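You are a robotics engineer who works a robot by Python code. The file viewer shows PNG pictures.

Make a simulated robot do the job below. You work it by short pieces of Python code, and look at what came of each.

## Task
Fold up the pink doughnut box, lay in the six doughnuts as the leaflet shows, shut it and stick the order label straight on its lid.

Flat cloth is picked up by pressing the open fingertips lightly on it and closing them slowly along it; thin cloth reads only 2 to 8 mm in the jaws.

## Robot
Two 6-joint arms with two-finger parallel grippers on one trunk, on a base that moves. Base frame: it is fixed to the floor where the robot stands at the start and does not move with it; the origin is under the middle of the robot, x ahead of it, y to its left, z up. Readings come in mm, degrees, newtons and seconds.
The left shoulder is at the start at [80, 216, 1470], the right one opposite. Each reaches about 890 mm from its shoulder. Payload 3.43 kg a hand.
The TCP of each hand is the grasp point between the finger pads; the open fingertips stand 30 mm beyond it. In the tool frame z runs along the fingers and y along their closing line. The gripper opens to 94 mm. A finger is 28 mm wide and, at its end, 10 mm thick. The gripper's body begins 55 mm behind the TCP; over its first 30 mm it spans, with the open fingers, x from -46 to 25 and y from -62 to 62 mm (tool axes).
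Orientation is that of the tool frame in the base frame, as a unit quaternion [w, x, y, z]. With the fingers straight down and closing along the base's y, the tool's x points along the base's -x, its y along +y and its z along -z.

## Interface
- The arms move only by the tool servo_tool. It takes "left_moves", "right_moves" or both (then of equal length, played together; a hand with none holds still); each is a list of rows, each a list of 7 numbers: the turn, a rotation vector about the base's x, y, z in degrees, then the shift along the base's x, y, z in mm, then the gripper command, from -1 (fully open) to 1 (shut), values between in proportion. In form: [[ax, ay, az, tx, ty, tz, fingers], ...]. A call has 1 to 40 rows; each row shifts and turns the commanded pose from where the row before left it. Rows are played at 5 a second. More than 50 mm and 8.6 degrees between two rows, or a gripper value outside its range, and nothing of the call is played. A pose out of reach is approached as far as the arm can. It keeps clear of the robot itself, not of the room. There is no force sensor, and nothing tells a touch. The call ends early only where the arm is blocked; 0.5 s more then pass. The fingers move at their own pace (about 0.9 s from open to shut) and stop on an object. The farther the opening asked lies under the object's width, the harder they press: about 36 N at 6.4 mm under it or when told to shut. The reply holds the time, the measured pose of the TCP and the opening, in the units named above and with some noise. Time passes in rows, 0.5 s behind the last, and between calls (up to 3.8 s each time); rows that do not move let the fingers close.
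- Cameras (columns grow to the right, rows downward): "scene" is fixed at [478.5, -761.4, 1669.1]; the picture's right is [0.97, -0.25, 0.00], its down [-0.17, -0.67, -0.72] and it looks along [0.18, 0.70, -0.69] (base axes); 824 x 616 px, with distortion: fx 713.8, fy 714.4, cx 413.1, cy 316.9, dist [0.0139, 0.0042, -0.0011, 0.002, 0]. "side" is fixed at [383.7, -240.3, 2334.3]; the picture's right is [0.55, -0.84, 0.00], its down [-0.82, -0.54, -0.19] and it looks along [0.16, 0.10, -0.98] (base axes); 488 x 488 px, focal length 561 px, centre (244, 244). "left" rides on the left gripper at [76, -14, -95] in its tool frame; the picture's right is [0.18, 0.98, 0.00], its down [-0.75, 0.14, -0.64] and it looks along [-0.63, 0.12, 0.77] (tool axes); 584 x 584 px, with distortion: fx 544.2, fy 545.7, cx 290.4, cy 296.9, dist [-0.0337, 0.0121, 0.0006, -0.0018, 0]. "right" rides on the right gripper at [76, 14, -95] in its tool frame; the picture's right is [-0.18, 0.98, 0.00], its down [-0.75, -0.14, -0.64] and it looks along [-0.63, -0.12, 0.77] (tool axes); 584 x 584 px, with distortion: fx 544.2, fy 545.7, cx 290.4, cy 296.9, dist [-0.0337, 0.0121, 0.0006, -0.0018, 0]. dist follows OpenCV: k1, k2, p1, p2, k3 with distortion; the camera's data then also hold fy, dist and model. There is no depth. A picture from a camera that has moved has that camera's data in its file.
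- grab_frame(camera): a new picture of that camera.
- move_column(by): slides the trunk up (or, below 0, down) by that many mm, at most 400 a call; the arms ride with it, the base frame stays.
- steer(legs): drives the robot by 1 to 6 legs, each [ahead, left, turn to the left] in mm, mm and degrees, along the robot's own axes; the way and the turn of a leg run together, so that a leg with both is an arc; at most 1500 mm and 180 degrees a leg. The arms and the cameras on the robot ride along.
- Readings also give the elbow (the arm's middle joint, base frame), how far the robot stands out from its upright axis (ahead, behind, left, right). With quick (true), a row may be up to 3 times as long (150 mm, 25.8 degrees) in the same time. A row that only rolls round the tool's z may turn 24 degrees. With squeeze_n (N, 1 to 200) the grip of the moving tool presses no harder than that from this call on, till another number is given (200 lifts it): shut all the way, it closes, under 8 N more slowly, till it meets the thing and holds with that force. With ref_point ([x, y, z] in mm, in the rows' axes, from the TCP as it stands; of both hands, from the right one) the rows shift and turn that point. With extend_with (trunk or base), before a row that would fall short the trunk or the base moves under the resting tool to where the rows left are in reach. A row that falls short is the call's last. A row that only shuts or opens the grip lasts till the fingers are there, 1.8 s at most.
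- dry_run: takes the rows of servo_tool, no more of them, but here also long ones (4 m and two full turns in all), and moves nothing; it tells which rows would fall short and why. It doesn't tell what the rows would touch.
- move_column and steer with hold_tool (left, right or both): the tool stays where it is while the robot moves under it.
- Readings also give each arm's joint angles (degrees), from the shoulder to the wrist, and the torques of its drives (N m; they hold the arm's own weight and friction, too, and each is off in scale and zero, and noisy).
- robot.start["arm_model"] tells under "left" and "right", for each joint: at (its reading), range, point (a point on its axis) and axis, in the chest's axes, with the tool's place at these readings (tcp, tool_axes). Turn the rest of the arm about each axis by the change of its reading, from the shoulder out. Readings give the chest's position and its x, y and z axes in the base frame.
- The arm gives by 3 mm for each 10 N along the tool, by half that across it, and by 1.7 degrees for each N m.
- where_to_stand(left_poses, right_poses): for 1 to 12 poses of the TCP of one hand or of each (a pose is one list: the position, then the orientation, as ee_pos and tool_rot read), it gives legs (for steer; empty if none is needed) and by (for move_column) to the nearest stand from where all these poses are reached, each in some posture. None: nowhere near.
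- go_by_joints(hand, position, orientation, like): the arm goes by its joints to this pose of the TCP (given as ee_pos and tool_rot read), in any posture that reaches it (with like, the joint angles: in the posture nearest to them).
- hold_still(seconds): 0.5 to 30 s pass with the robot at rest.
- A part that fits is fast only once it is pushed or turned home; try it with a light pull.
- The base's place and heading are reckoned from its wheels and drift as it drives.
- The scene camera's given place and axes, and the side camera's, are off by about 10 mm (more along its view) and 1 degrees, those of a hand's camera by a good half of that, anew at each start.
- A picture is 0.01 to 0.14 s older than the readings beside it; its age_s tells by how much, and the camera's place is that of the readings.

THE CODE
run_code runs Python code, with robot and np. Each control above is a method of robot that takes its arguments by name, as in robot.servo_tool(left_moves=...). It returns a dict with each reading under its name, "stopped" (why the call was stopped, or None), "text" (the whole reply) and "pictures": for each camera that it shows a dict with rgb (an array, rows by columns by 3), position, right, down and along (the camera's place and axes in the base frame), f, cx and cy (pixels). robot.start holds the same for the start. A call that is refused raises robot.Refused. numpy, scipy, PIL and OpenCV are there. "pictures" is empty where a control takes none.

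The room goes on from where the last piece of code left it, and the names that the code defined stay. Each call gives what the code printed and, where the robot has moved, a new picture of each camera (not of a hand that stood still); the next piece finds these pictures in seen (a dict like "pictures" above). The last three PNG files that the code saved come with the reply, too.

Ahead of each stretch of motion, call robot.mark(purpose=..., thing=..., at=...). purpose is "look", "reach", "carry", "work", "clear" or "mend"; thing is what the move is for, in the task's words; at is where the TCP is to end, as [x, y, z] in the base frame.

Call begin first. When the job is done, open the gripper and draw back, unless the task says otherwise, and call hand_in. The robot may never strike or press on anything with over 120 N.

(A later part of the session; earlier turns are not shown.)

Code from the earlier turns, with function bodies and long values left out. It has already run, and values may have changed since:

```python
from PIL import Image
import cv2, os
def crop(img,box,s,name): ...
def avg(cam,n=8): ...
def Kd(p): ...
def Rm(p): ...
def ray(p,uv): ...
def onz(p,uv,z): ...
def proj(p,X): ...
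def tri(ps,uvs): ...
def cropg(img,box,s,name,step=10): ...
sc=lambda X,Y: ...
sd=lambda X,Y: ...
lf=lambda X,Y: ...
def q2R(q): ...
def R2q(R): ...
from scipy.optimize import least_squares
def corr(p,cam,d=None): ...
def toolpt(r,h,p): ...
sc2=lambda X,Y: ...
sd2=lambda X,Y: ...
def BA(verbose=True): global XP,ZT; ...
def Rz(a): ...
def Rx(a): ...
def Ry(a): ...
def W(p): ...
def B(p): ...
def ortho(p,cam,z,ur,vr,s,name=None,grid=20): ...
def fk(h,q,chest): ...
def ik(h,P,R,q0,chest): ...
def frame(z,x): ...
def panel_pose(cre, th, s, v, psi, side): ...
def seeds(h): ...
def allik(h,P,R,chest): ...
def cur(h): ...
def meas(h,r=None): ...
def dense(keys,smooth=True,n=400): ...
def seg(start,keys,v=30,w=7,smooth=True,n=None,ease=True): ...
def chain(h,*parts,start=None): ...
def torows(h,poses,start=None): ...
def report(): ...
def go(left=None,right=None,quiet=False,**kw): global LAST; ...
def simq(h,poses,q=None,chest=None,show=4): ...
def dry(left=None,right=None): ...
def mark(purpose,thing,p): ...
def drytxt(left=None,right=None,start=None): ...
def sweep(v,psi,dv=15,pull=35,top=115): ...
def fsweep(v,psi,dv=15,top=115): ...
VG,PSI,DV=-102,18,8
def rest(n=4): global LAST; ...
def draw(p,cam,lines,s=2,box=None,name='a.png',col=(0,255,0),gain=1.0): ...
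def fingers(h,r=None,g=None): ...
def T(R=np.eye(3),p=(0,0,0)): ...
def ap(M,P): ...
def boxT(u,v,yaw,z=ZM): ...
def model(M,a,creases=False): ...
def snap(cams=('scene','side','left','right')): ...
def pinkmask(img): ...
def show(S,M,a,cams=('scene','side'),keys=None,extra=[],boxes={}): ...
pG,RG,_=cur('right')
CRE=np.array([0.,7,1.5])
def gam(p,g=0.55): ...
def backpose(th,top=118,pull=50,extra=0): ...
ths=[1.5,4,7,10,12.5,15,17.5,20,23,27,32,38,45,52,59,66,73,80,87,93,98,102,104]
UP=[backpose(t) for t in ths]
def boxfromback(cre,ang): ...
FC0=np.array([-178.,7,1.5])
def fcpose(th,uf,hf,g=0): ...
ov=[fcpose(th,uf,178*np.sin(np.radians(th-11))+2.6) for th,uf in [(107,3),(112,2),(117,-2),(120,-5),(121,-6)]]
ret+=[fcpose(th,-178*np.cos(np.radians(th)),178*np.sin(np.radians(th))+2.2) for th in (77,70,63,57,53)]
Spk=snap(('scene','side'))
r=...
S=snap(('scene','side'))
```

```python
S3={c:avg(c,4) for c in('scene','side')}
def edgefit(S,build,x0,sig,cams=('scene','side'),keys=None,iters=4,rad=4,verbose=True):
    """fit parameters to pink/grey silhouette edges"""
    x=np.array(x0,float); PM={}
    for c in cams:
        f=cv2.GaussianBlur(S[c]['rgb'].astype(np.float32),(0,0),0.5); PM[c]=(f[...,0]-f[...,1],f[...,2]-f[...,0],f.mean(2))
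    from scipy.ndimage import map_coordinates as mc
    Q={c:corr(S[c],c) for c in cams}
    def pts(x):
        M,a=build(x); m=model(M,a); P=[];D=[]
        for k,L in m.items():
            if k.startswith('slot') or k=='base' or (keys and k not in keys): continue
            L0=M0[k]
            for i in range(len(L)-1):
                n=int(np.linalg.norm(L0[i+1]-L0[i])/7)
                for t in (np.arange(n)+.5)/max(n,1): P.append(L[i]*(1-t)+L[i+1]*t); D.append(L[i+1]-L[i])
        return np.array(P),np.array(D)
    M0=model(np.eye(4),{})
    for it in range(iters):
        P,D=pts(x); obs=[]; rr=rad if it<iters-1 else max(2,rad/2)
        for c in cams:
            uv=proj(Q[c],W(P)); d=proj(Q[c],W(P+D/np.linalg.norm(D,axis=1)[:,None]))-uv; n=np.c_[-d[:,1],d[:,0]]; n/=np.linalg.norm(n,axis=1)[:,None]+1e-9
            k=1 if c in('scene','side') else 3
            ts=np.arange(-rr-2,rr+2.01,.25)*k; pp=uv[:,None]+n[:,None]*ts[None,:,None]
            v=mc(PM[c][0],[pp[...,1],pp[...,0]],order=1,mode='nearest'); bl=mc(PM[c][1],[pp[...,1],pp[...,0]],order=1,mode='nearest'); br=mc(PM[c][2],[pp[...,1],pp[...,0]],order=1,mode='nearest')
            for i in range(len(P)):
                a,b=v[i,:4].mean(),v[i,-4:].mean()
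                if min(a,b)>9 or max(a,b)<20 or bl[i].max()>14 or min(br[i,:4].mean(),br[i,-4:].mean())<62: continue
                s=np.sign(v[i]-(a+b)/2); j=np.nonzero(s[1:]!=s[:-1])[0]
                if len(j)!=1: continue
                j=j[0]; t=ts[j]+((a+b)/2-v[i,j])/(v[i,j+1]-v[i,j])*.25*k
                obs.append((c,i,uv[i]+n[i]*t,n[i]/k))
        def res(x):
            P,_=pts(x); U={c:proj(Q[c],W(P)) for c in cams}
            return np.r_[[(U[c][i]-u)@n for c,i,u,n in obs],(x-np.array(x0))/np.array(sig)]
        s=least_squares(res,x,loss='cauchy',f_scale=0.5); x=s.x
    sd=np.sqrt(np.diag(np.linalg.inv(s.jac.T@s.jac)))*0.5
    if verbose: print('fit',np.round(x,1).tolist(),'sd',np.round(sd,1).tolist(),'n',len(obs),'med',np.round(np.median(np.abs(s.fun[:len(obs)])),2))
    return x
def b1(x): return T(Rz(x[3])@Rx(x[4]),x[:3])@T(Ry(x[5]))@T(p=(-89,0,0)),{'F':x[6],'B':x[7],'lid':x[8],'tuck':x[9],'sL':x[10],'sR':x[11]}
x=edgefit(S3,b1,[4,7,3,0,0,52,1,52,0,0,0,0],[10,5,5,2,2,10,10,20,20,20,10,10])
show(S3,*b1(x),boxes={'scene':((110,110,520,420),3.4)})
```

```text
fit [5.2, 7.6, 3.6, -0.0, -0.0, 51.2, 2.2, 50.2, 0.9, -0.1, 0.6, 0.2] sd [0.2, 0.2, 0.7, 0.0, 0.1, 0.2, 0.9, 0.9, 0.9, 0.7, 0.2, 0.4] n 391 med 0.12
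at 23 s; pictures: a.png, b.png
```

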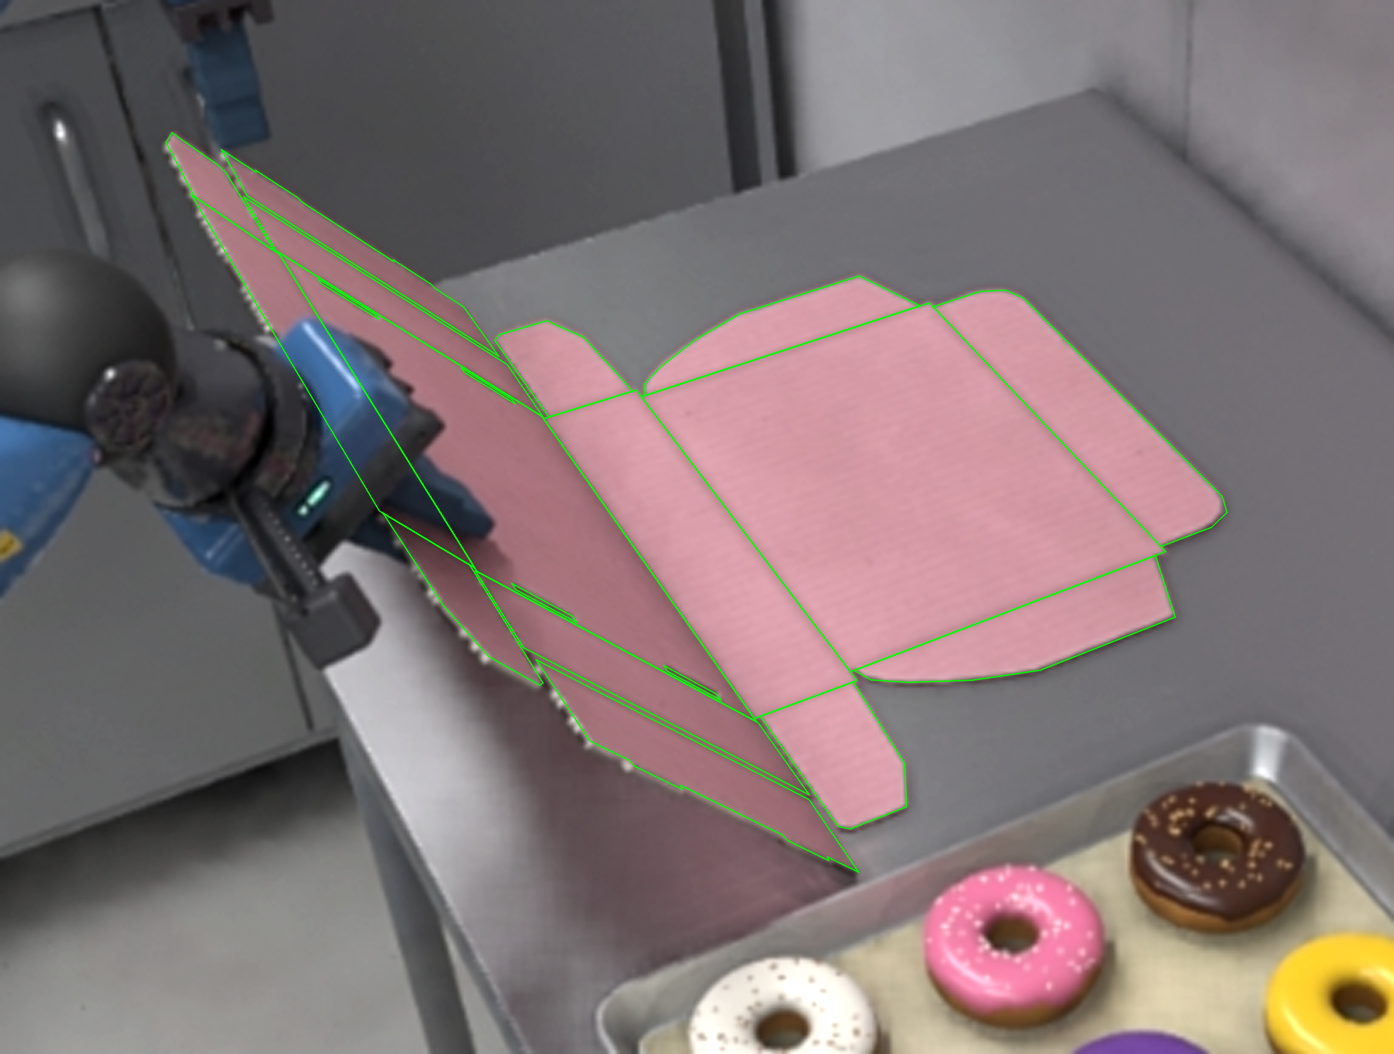

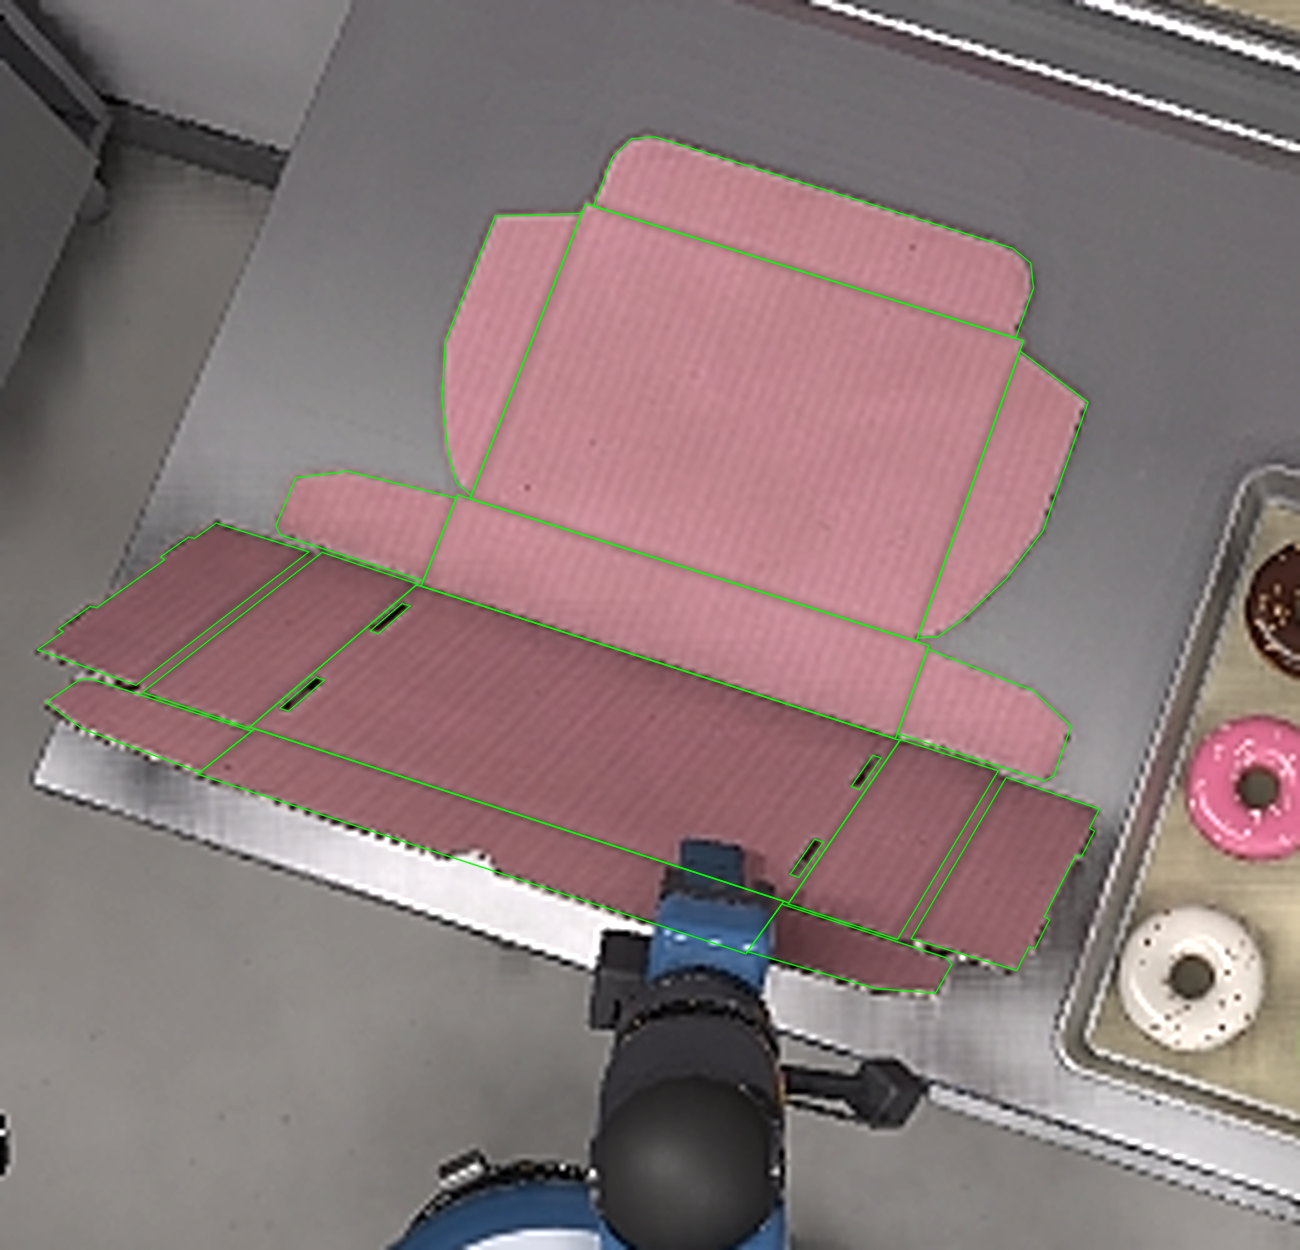

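```python
def side_tool(gam,t=1,beta=90):
    return Ry(90-beta)@frame([0,-t*np.sin(np.radians(gam)),-np.cos(np.radians(gam))],[-1,0,0])
def at_tip(p,R,w,f=1,back=0): return np.array(p,float)-R@np.array([0,f*w/2,30-back])
Rr=chain('right',([fcpose(45,-122,132),fcpose(32,-143,116),fcpose(22,-155,108),fcpose(14,-161,103)],dict(v=16,w=3.3)))
RL=side_tool(45)
pl=at_tip((27,262,22),RL,56)
Ll=chain('left',([((-10,325,105),side_tool(22),56),(pl,RL,56)],dict(n=len(Rr))))
simq('right',Rr,show=2); simq('left',Ll,show=3); print(drytxt(left=Ll,right=Rr))
```

```text
0 [-119.3  -94.   152.6] [-37.   -7.9   0.  119.1   4.1 -69.3 -74.6] 0.0 elbow [-528.7 -272.1  224.6]
   2 [-131.3  -94.   142.6] [-39.1 -12.8   0.  119.2   0.8 -59.  -73.6] 0.0 elbow [-556.3 -284.9  227. ]
   4 [-142.8  -94.   133.3] [-41.5 -17.    0.  118.2  -3.8 -48.2 -71.2] 0.0 elbow [-579.7 -298.5  231.3]
   6 [-153.5  -94.   124.7] [-44.1 -20.5   0.  116.2 -10.9 -37.5 -66. ] 0.0 elbow [-597.  -311.8  236.3]
   8 [-162.4  -94.   117.9] [-46.6 -23.    0.  113.3 -22.5 -28.  -56.1] 0.0 elbow [-607.7 -323.1  240.5]
   10 [-169.6  -94.   111.9] [-49.  -24.4   0.  109.7 -42.9 -20.5 -37.4] 0.0 elbow [-612.6 -331.8  243.3]
   12 [-174.   -94.   107.3] [-50.7 -24.9   0.  105.8 -70.6 -17.4 -11.2] 0.0 elbow [-612.9 -336.2  244.3]
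   13 [-174.8  -94.   106.3] [-51.  -24.9   0.  105.  -76.9 -17.3  -5.2] 0.0 elbow [-612.6 -336.7  244.3]
right rows 14 worst margin (np.float64(27.7), 1, array([-38. , -10.3,   0. , 119.3,   2.6, -64.5, -74.3])) err 0.0 max step 14.8
   0 [-67.9 344.5 119.5] [  46.3    7.6    0.   105.3    1.8 -114.   -30.4] 0.0 elbow [-330.5  192.8  234.4]
   3 [-33.9 336.8 113.6] [  47.3   14.     0.    94.9   11.6 -115.1  -27.8] 0.0 elbow [-298.5  214.6  245.9]
   6 [ -7.6 323.3 103.8] [  48.    18.9    0.    83.9   21.2 -114.3  -25.9] 0.0 elbow [-274.8  231.7  257.9]
   9 [ 13.1 299.3  87.2] [  47.7   22.6    0.    72.    30.4 -111.4  -25.4] 0.0 elbow [-256.5  242.2  268.5]
   12 [ 26.  267.8  66. ] [  46.5   25.3    0.    59.9   38.3 -107.4  -26.8] 0.0 elbow [-241.9  246.8  277. ]
   13 [ 27.  263.4  63. ] [  46.3   25.7    0.    58.3   39.2 -106.8  -27.2] 0.0 elbow [-240.1  247.3  278. ]
left rows 14 worst margin (np.float64(-0.1), 3, array([  47.3,   14. ,    0. ,   94.9,   11.6, -115.1,  -27.8])) err 0.0 max step 4.4
every row is in reach
at 23 s; pictures: scene, side
```

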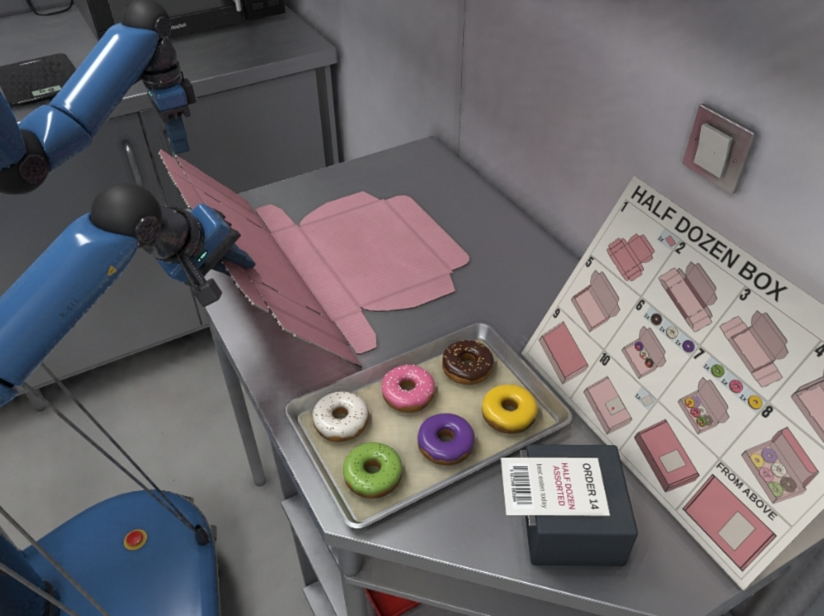

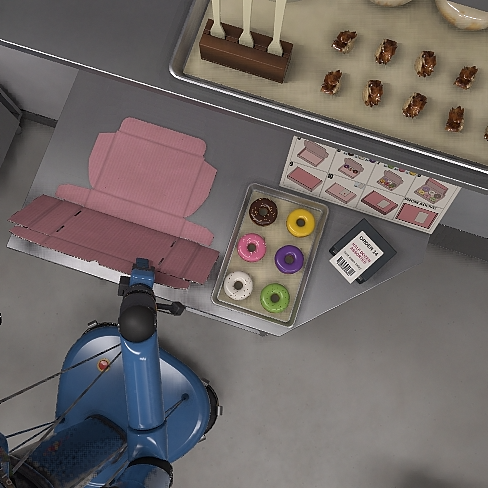

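```python
pl=at_tip((27,280,20),RL,56)
Ll=chain('left',([((-15,335,95),side_tool(20),56),(pl,RL,56)],dict(n=len(Rr))))
simq('left',Ll,show=0)
mark('reach','doughnut box back left tab',pl)
r=go(left=Ll,right=Rr)
S=snap(('scene','side'))
x=edgefit(S,b1,[2,7,30,0,0,24,-10,19,0,0,0,0],[10,5,25,2,2,10,10,20,20,20,10,10],rad=8,iters=6)
show(S,*b1(x),boxes={'scene':((110,110,520,420),3.4)})
```

```text
left rows 14 worst margin (np.float64(1.1), 1, array([  46.9,    9.6,    0. ,  101.5,    4.8, -113.9,  -29.8])) err 0.0 max step 4.4
left at [ 26.9 281.8  62. ] err [-0.1  0.4  1. ] rot err [-0.1 -0.   0. ] g 55.9 q [48.0, 28.1, 0.0, 53.8, 38.3, -106.3, -29.9] tq [-0.05, 17.5, -0.85, 5.58, 0.64, -0.39, -0.11]
right at [-173.4  -93.6  106.4] err [1.4 0.4 0.1] rot err [-0.1  0.4 -0.1] g 7.0 q [-50.6, -24.8, 0.0, 104.9, -75.4, -17.0, -6.7] tq [-1.06, 2.44, -0.23, 7.25, -0.42, 0.4, 0.19]
t 26.5 chest [1.0, -0.1, 1469.2] stopped None
fit [8.7, 4.6, 37.4, -0.2, -0.3, 21.0, -6.3, 39.8, -1.7, -90.5, 1.0, -0.2] sd [0.1, 0.2, 0.4, 0.0, 0.1, 0.3, 1.6, 0.7, 0.8, 1.3, 0.4, 0.4] n 317 med 0.13
at 27 s; pictures: scene, right, left, side, a.png, b.png
```

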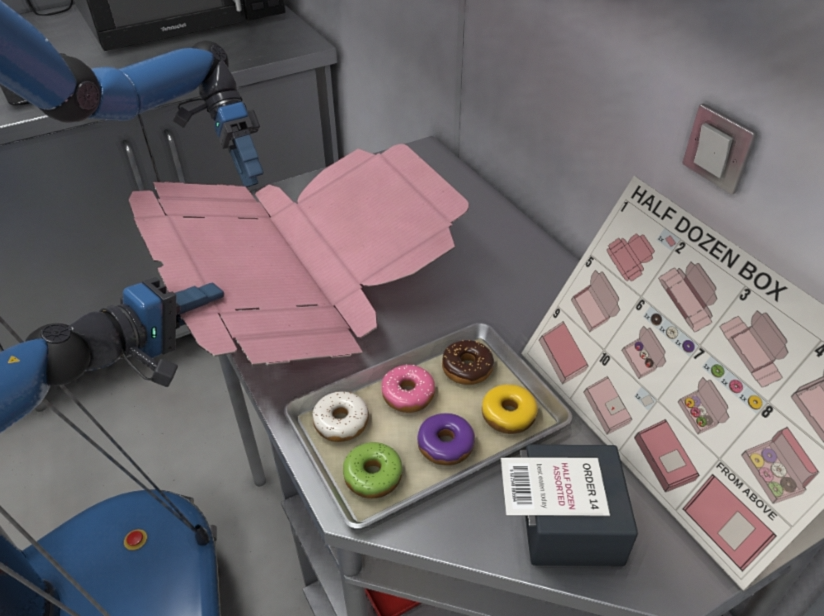

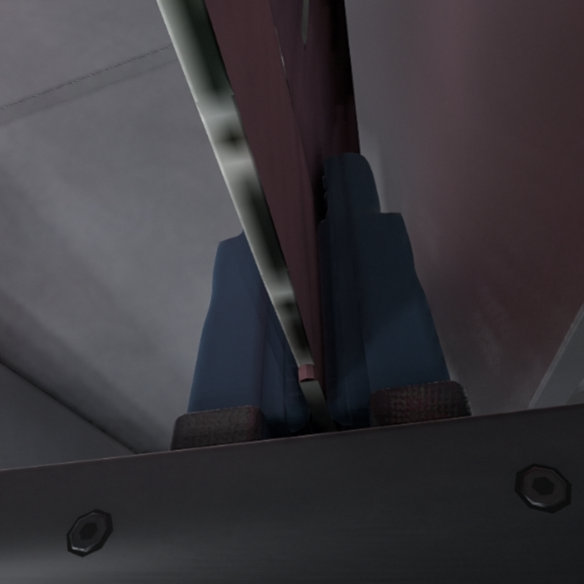

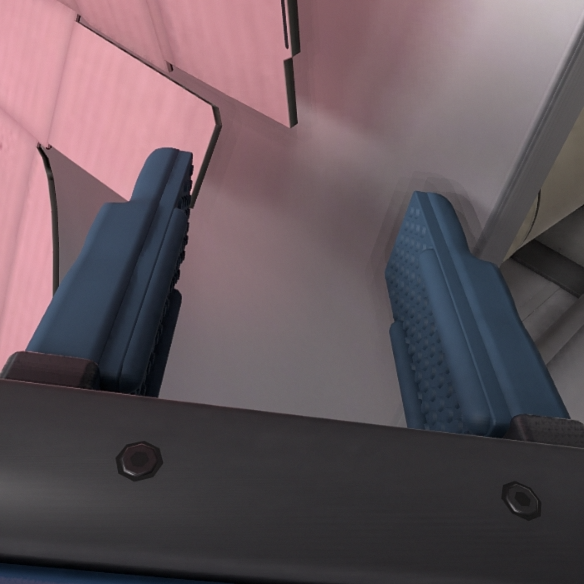

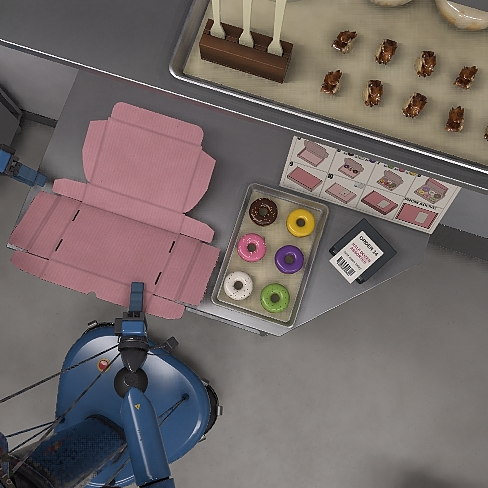

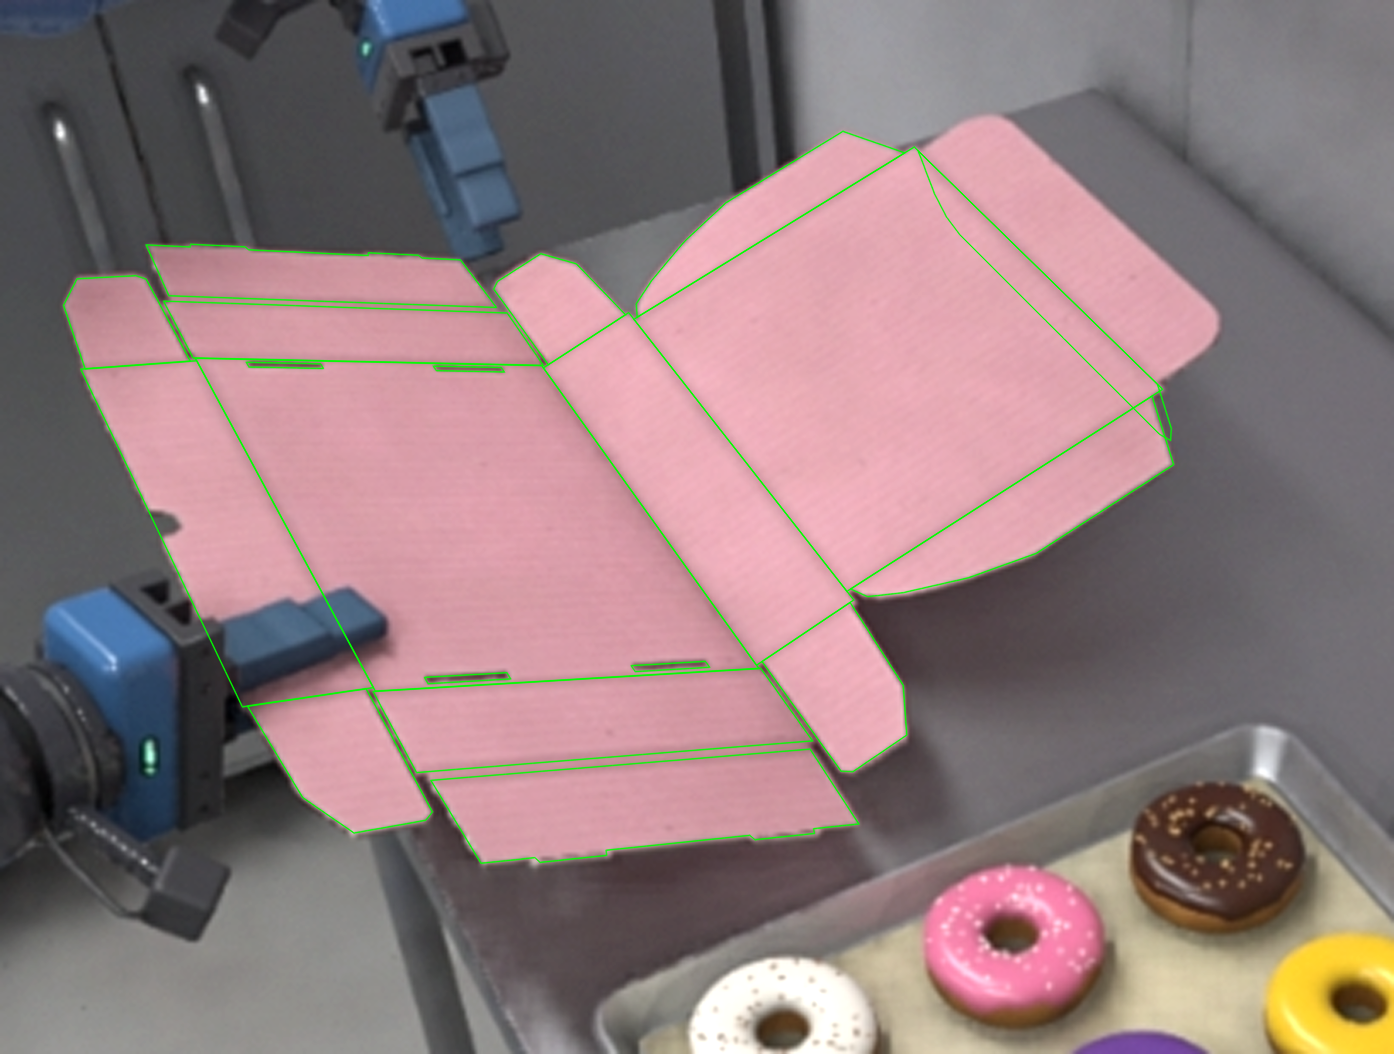

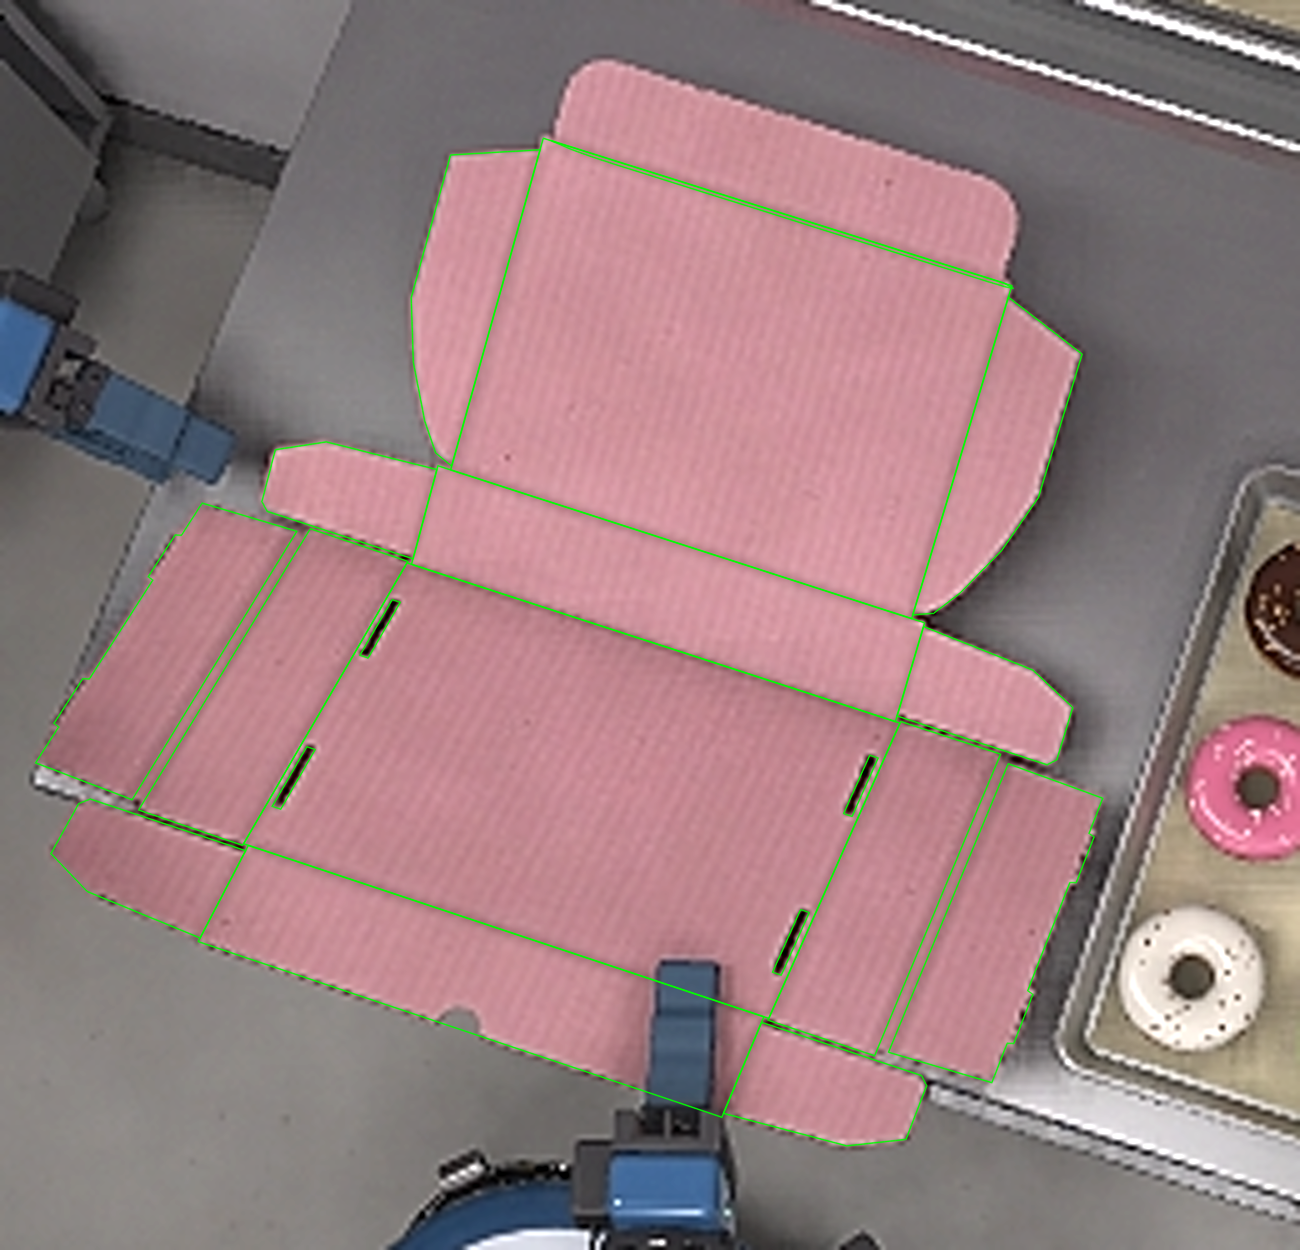

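```python
DN=chain('right',([fcpose(10,-171,68),fcpose(4,-178,30),fcpose(0,-178.3,1.5)],dict(v=18,w=3)))
simq('right',DN,show=0)
def fpose(th,tip=16,uf=-178,dv=-3,g=0,hf=1.5):
    p,R=panel_pose([uf,7,hf],th,tip+30*np.cos(np.radians(PSI)),-101+dv,PSI,-1); return p,R,g
RE=chain('right',('wait',dict(n=2,g=16)),([fpose(0,-1,dv=-2,g=16),fpose(5,16,g=16)],dict(v=10,w=2.5)),('wait',dict(n=2,g=0)),start=DN[-1])
FU=[fpose(t) for t in (8,12,16,20,24,28,33,39,46,54,62,70,78,86,94,102,108,113,116)]
simq('right',DN+RE+FU,show=4); print(drytxt(right=DN+RE)); print(drytxt(right=DN+RE+FU))
```

```text
right rows 8 worst margin (np.float64(17.4), 7, array([ -55.6,  -14.5,    0. ,   65.7, -146.6,  -43.9,   64.6])) err 0.0 max step 14.9
   0 [-177.5  -94.    97.8] [-51.6 -24.7   0.  102.6 -87.1 -17.5   5.1] 0.0 elbow [-611.1 -337.   244.7]
   4 [-191.9  -94.    35.7] [ -55.3  -20.3    0.    81.6 -135.   -32.    53. ] 0.0 elbow [-585.7 -325.6  236.6]
   8 [-192.5  -94.     1.4] [ -55.6  -14.5    0.    65.7 -146.6  -43.9   64.6] 0.0 elbow [-558.2 -302.8  229.3]
   12 [-215.6  -96.7    2.6] [ -60.5  -18.3    0.    70.7 -138.1  -43.3   58.8] 0.0 elbow [-571.5 -323.   233.7]
   16 [-222.4  -97.     5.4] [ -62.2  -20.3    0.    74.9 -132.3  -40.6   54.4] 0.0 elbow [-578.6 -333.8  236.7]
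   20 [-219.8  -97.    16.7] [-58.5 -25.1   0.   91.3 -97.4 -23.   22.8] 0.0 elbow [-603.6 -349.4  245.4]
   24 [-212.6  -97.    29.5] [-50.3 -25.1   0.  104.8 -20.9 -28.7 -49.9] 0.0 elbow [-614.5 -336.   245.4]
   28 [-193.2  -97.    43.3] [-37.8 -12.5   0.  108.9   9.7 -71.6 -71.6] 0.0 elbow [-555.1 -283.2  227.5]
   32 [-168.7  -97.    45.1] [ -30.6    7.3    0.    89.6   21.  -102.6  -69.1] 0.0 elbow [-436.5 -245.1  234.6]
   35 [-158.5  -97.    41.5] [ -28.7   16.5    0.    73.8   25.  -109.7  -67.8] 0.0 elbow [-381.9 -234.7  252.3]
right rows 36 worst margin (np.float64(5.3), 35, array([ -28.7,   16.5,    0. ,   73.8,   25. , -109.7,  -67.8])) err 0.0 max step 22.0
every row is in reach
every row is in reach
at 27 s; pictures: scene, side
```

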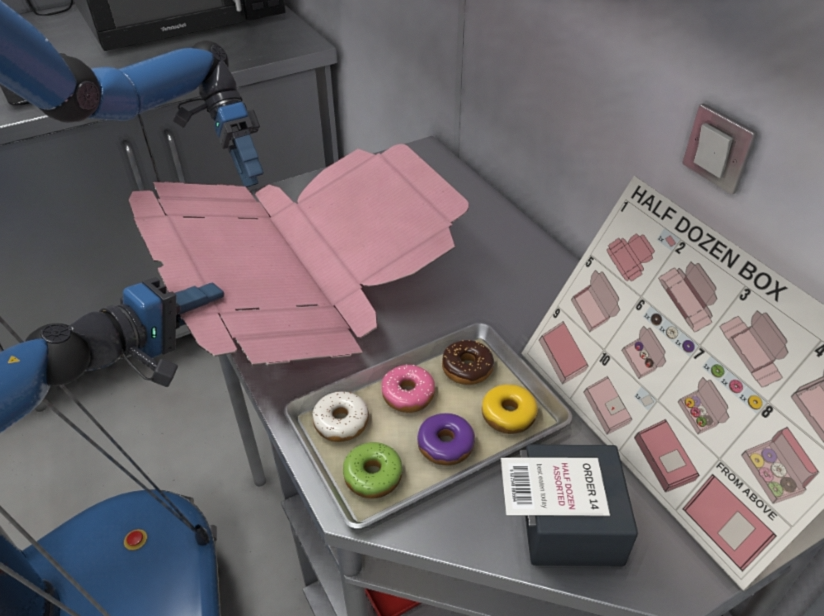

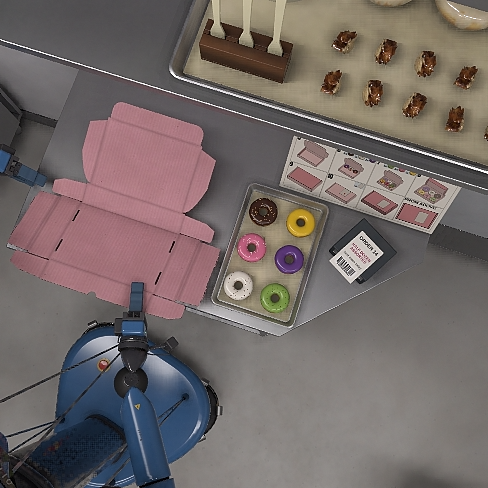

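```python
mark('work','doughnut box base',DN[-1][0])
r=go(right=DN)
S=snap(('scene','side'))
AK=['F','B','lid','tuck','wL','wR','eFL','eFR','eBL','eBR','sL','pL','iL','sR','pR','iR']
ST=dict(u=-88,v=5,yaw=0,z=2.2,pitch=0,roll=0,**{k:0 for k in AK}); ST['B']=40
def stM(s): return T(Rz(s['yaw'])@Ry(s['pitch'])@Rx(s['roll']),(s['u'],s['v'],s['z']))
def fit(S,free,cams=('scene','side'),rad=5,iters=5,keys=None,**init):
    ST.update(init); free=free.split()
    def b(x):
        s=dict(ST); s.update(zip(free,x)); return stM(s),s
    x=edgefit(S,b,[ST[k] for k in free],[10]*len(free),cams=cams,rad=rad,iters=iters,keys=keys); ST.update({k:float(v) for k,v in zip(free,x)}); print({k:round(ST[k],1) for k in free})
def sh(S,cams=('scene','side'),**kw):
    kw.setdefault('boxes',{'scene':((110,40,480,420),3.4),'side':((0,100,250,340),5)}); show(S,stM(ST),ST,cams=cams,**kw)
fit(S,'u v yaw F B lid tuck'); sh(S)
```

```text
left at [ 26.8 281.7  62.1] err [-0.2  0.3  1.1] rot err [-0.1 -0.   0. ] g 55.9 q [48.0, 28.1, 0.0, 53.8, 38.3, -106.3, -29.9] tq [-0.03, 17.61, -0.93, 5.29, 0.64, -0.36, -0.15]
right at [-192.2  -93.1    2.2] err [0.3 0.9 0.8] rot err [ 0.  -0.  -0.1] g 7.0 q [-55.8, -14.5, 0.0, 65.7, -146.2, -44.0, 64.3] tq [-0.79, 2.45, -0.24, 4.21, -0.17, -0.74, 0.15]
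t 29.3 chest [0.9, -0.2, 1469.3] stopped None
fit [-86.0, 5.9, -0.6, 0.5, 38.7, -2.0, 6.1] sd [0.1, 0.2, 0.0, 0.8, 0.4, 0.6, 0.9] n 460 med 0.16
{'u': -86.0, 'v': 5.9, 'yaw': -0.6, 'F': 0.5, 'B': 38.7, 'lid': -2.0, 'tuck': 6.1}
at 29 s; pictures: scene, right, side, a.png, b.png
```

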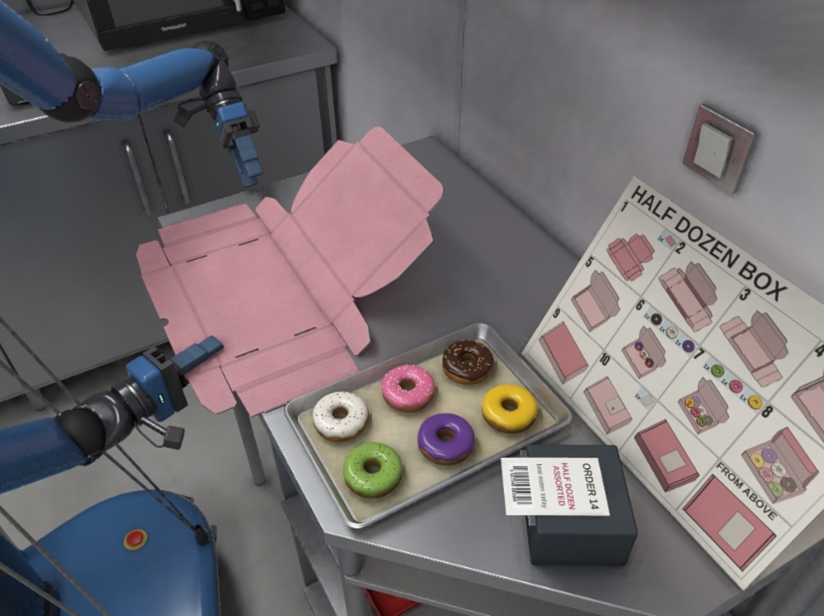

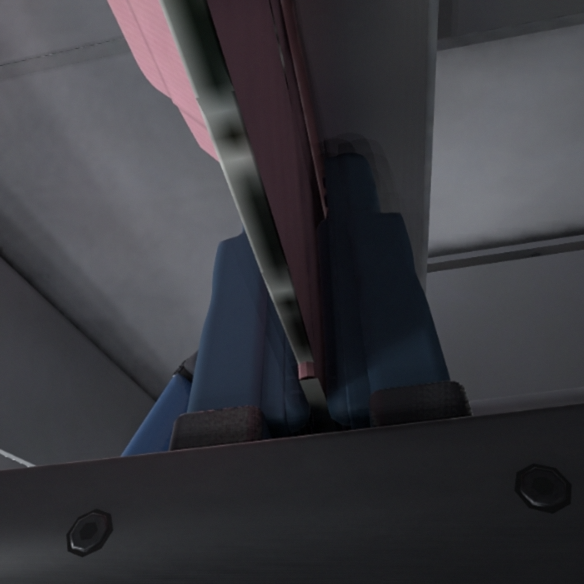

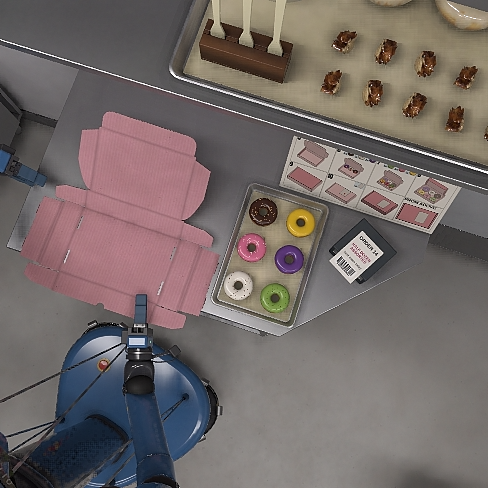

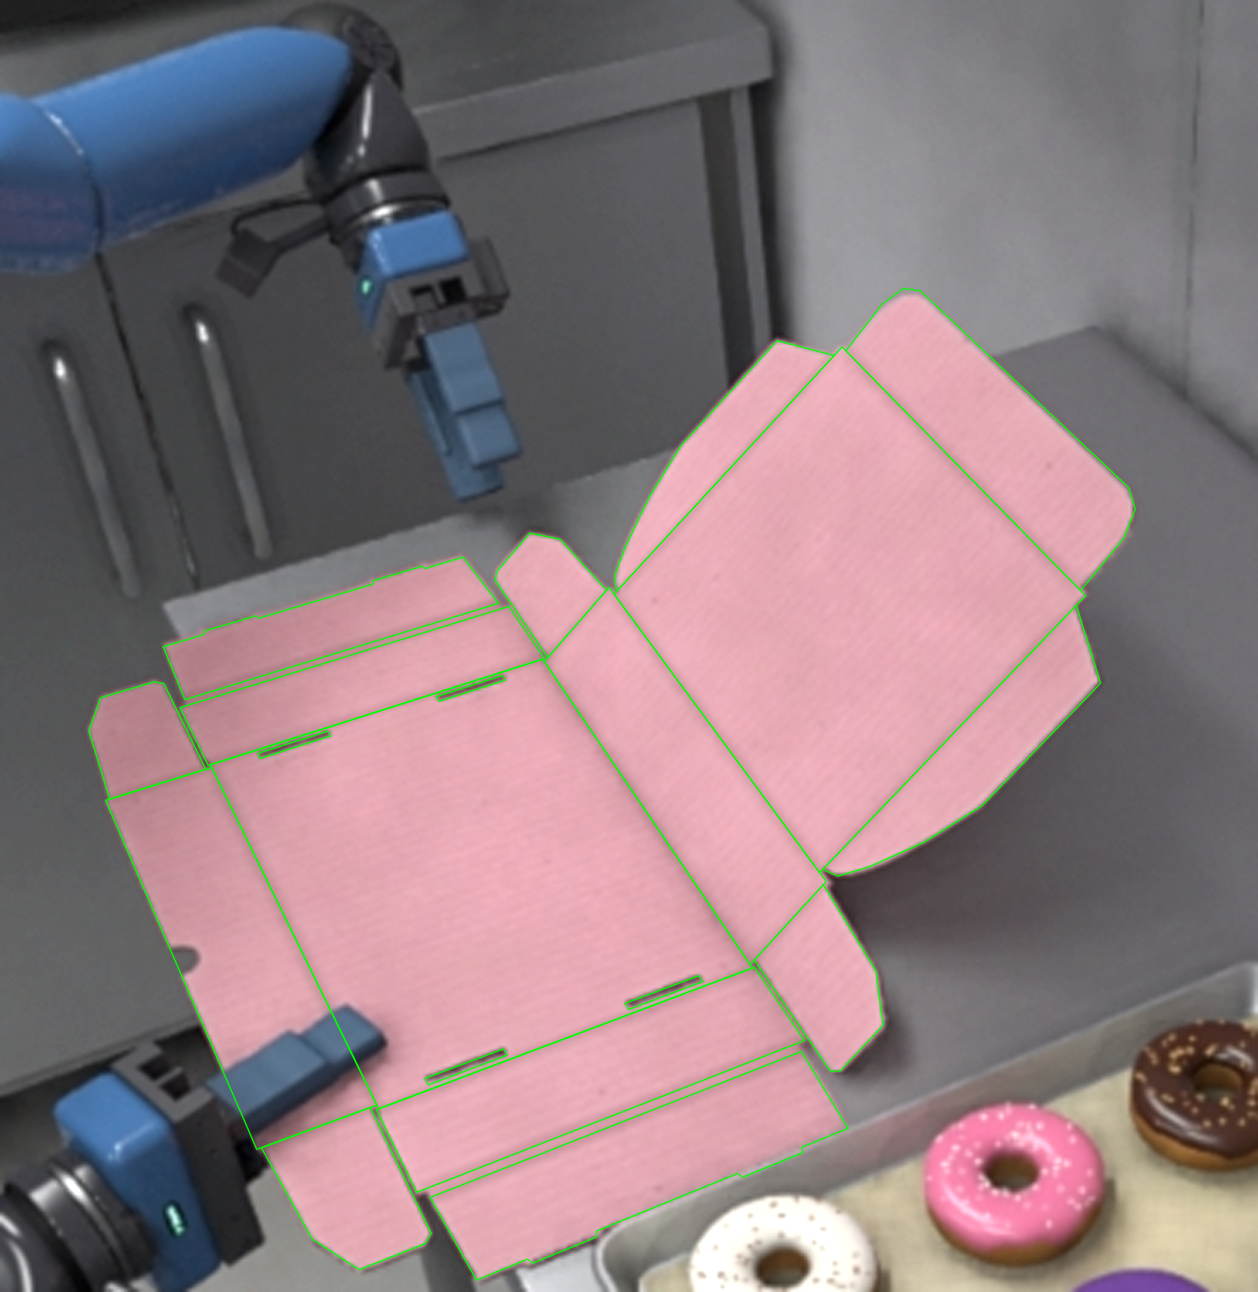

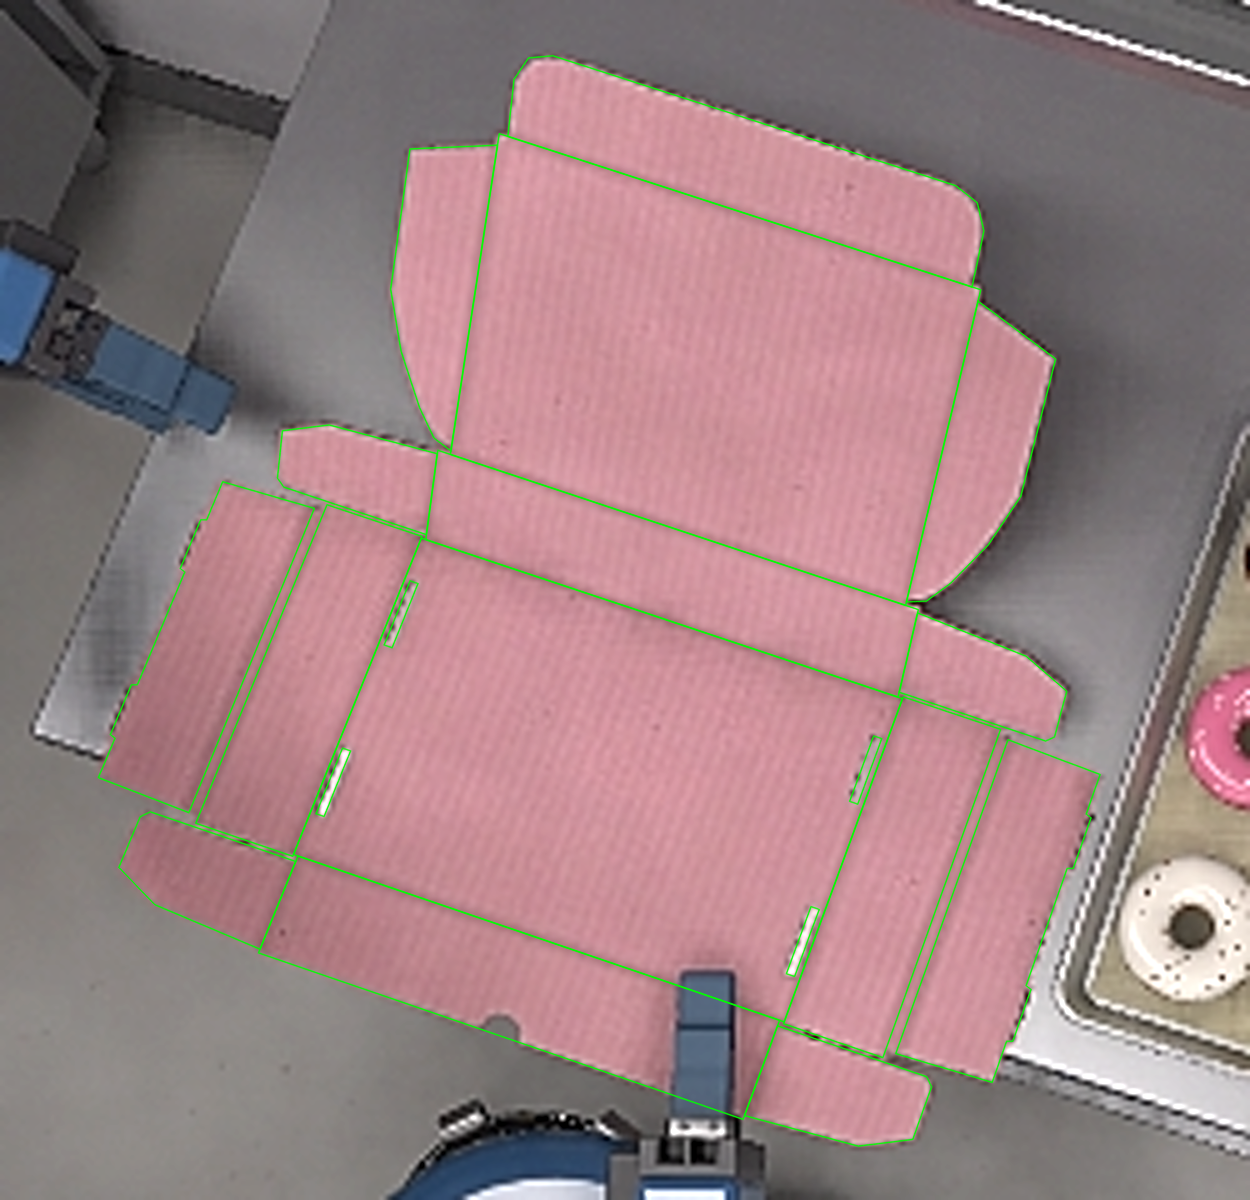

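```python
def fpose(th,tip=16,g=0,hf=1.5):
    p,R=panel_pose([-89,0,0],th,tip+30*np.cos(np.radians(PSI)),-103,PSI,-1); M=T(Rz(-.6),(-86,5.9,hf))
    return ap(M,p),M[:3,:3]@R,g
RE=chain('right',('wait',dict(n=2,g=20)),([fpose(0,-1,g=20),fpose(4,16,g=20)],dict(v=10,w=2.5)),('wait',dict(n=2,g=0)))
FU=[fpose(t) for t in (7,11,15,19,23,27,32,38,45,53,61,69,77,85,93,101,108,113,116,116)]
FB=[fpose(t) for t in (112,105,97,92,90)]
simq('right',RE+FU+FB,show=0); print(drytxt(right=RE+FU+FB))
mark('work','doughnut box front wall',FU[-1][0])
r=go(right=RE+FU)
S=snap(('scene','side'))
fit(S,'u v yaw F B lid',F=114); sh(S)
```

```text
right rows 34 worst margin (np.float64(5.7), 28, array([ -28.7,   16.7,    0. ,   73.4,   25.2, -109.3,  -67.3])) err 0.0 max step 21.9
every row is in reach
left at [ 26.6 282.   61.9] err [-0.4  0.6  0.9] rot err [-0.1 -0.   0. ] g 55.9 q [48.0, 28.1, 0.0, 53.8, 38.3, -106.3, -29.9] tq [-0.08, 17.88, -1.0, 5.29, 0.66, -0.44, -0.1]
right at [-153.   -96.6   41.5] err [ 3.5 -0.2 -0. ] rot err [ 0.3 -0.7  0.3] g 7.0 q [-28.6, 17.0, 0.0, 73.2, 25.1, -109.0, -67.9] tq [-1.35, 10.96, -0.46, 3.94, -0.1, -0.05, 0.17]
t 36.7 chest [0.7, 0.0, 1469.2] stopped None
fit [-81.6, 5.7, -0.6, 87.5, 38.9, -1.6] sd [0.1, 0.2, 0.0, 0.3, 0.4, 0.6] n 550 med 0.22
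{'u': -81.6, 'v': 5.7, 'yaw': -0.6, 'F': 87.5, 'B': 38.9, 'lid': -1.6}
at 37 s; pictures: scene, right, side, a.png, b.png
```

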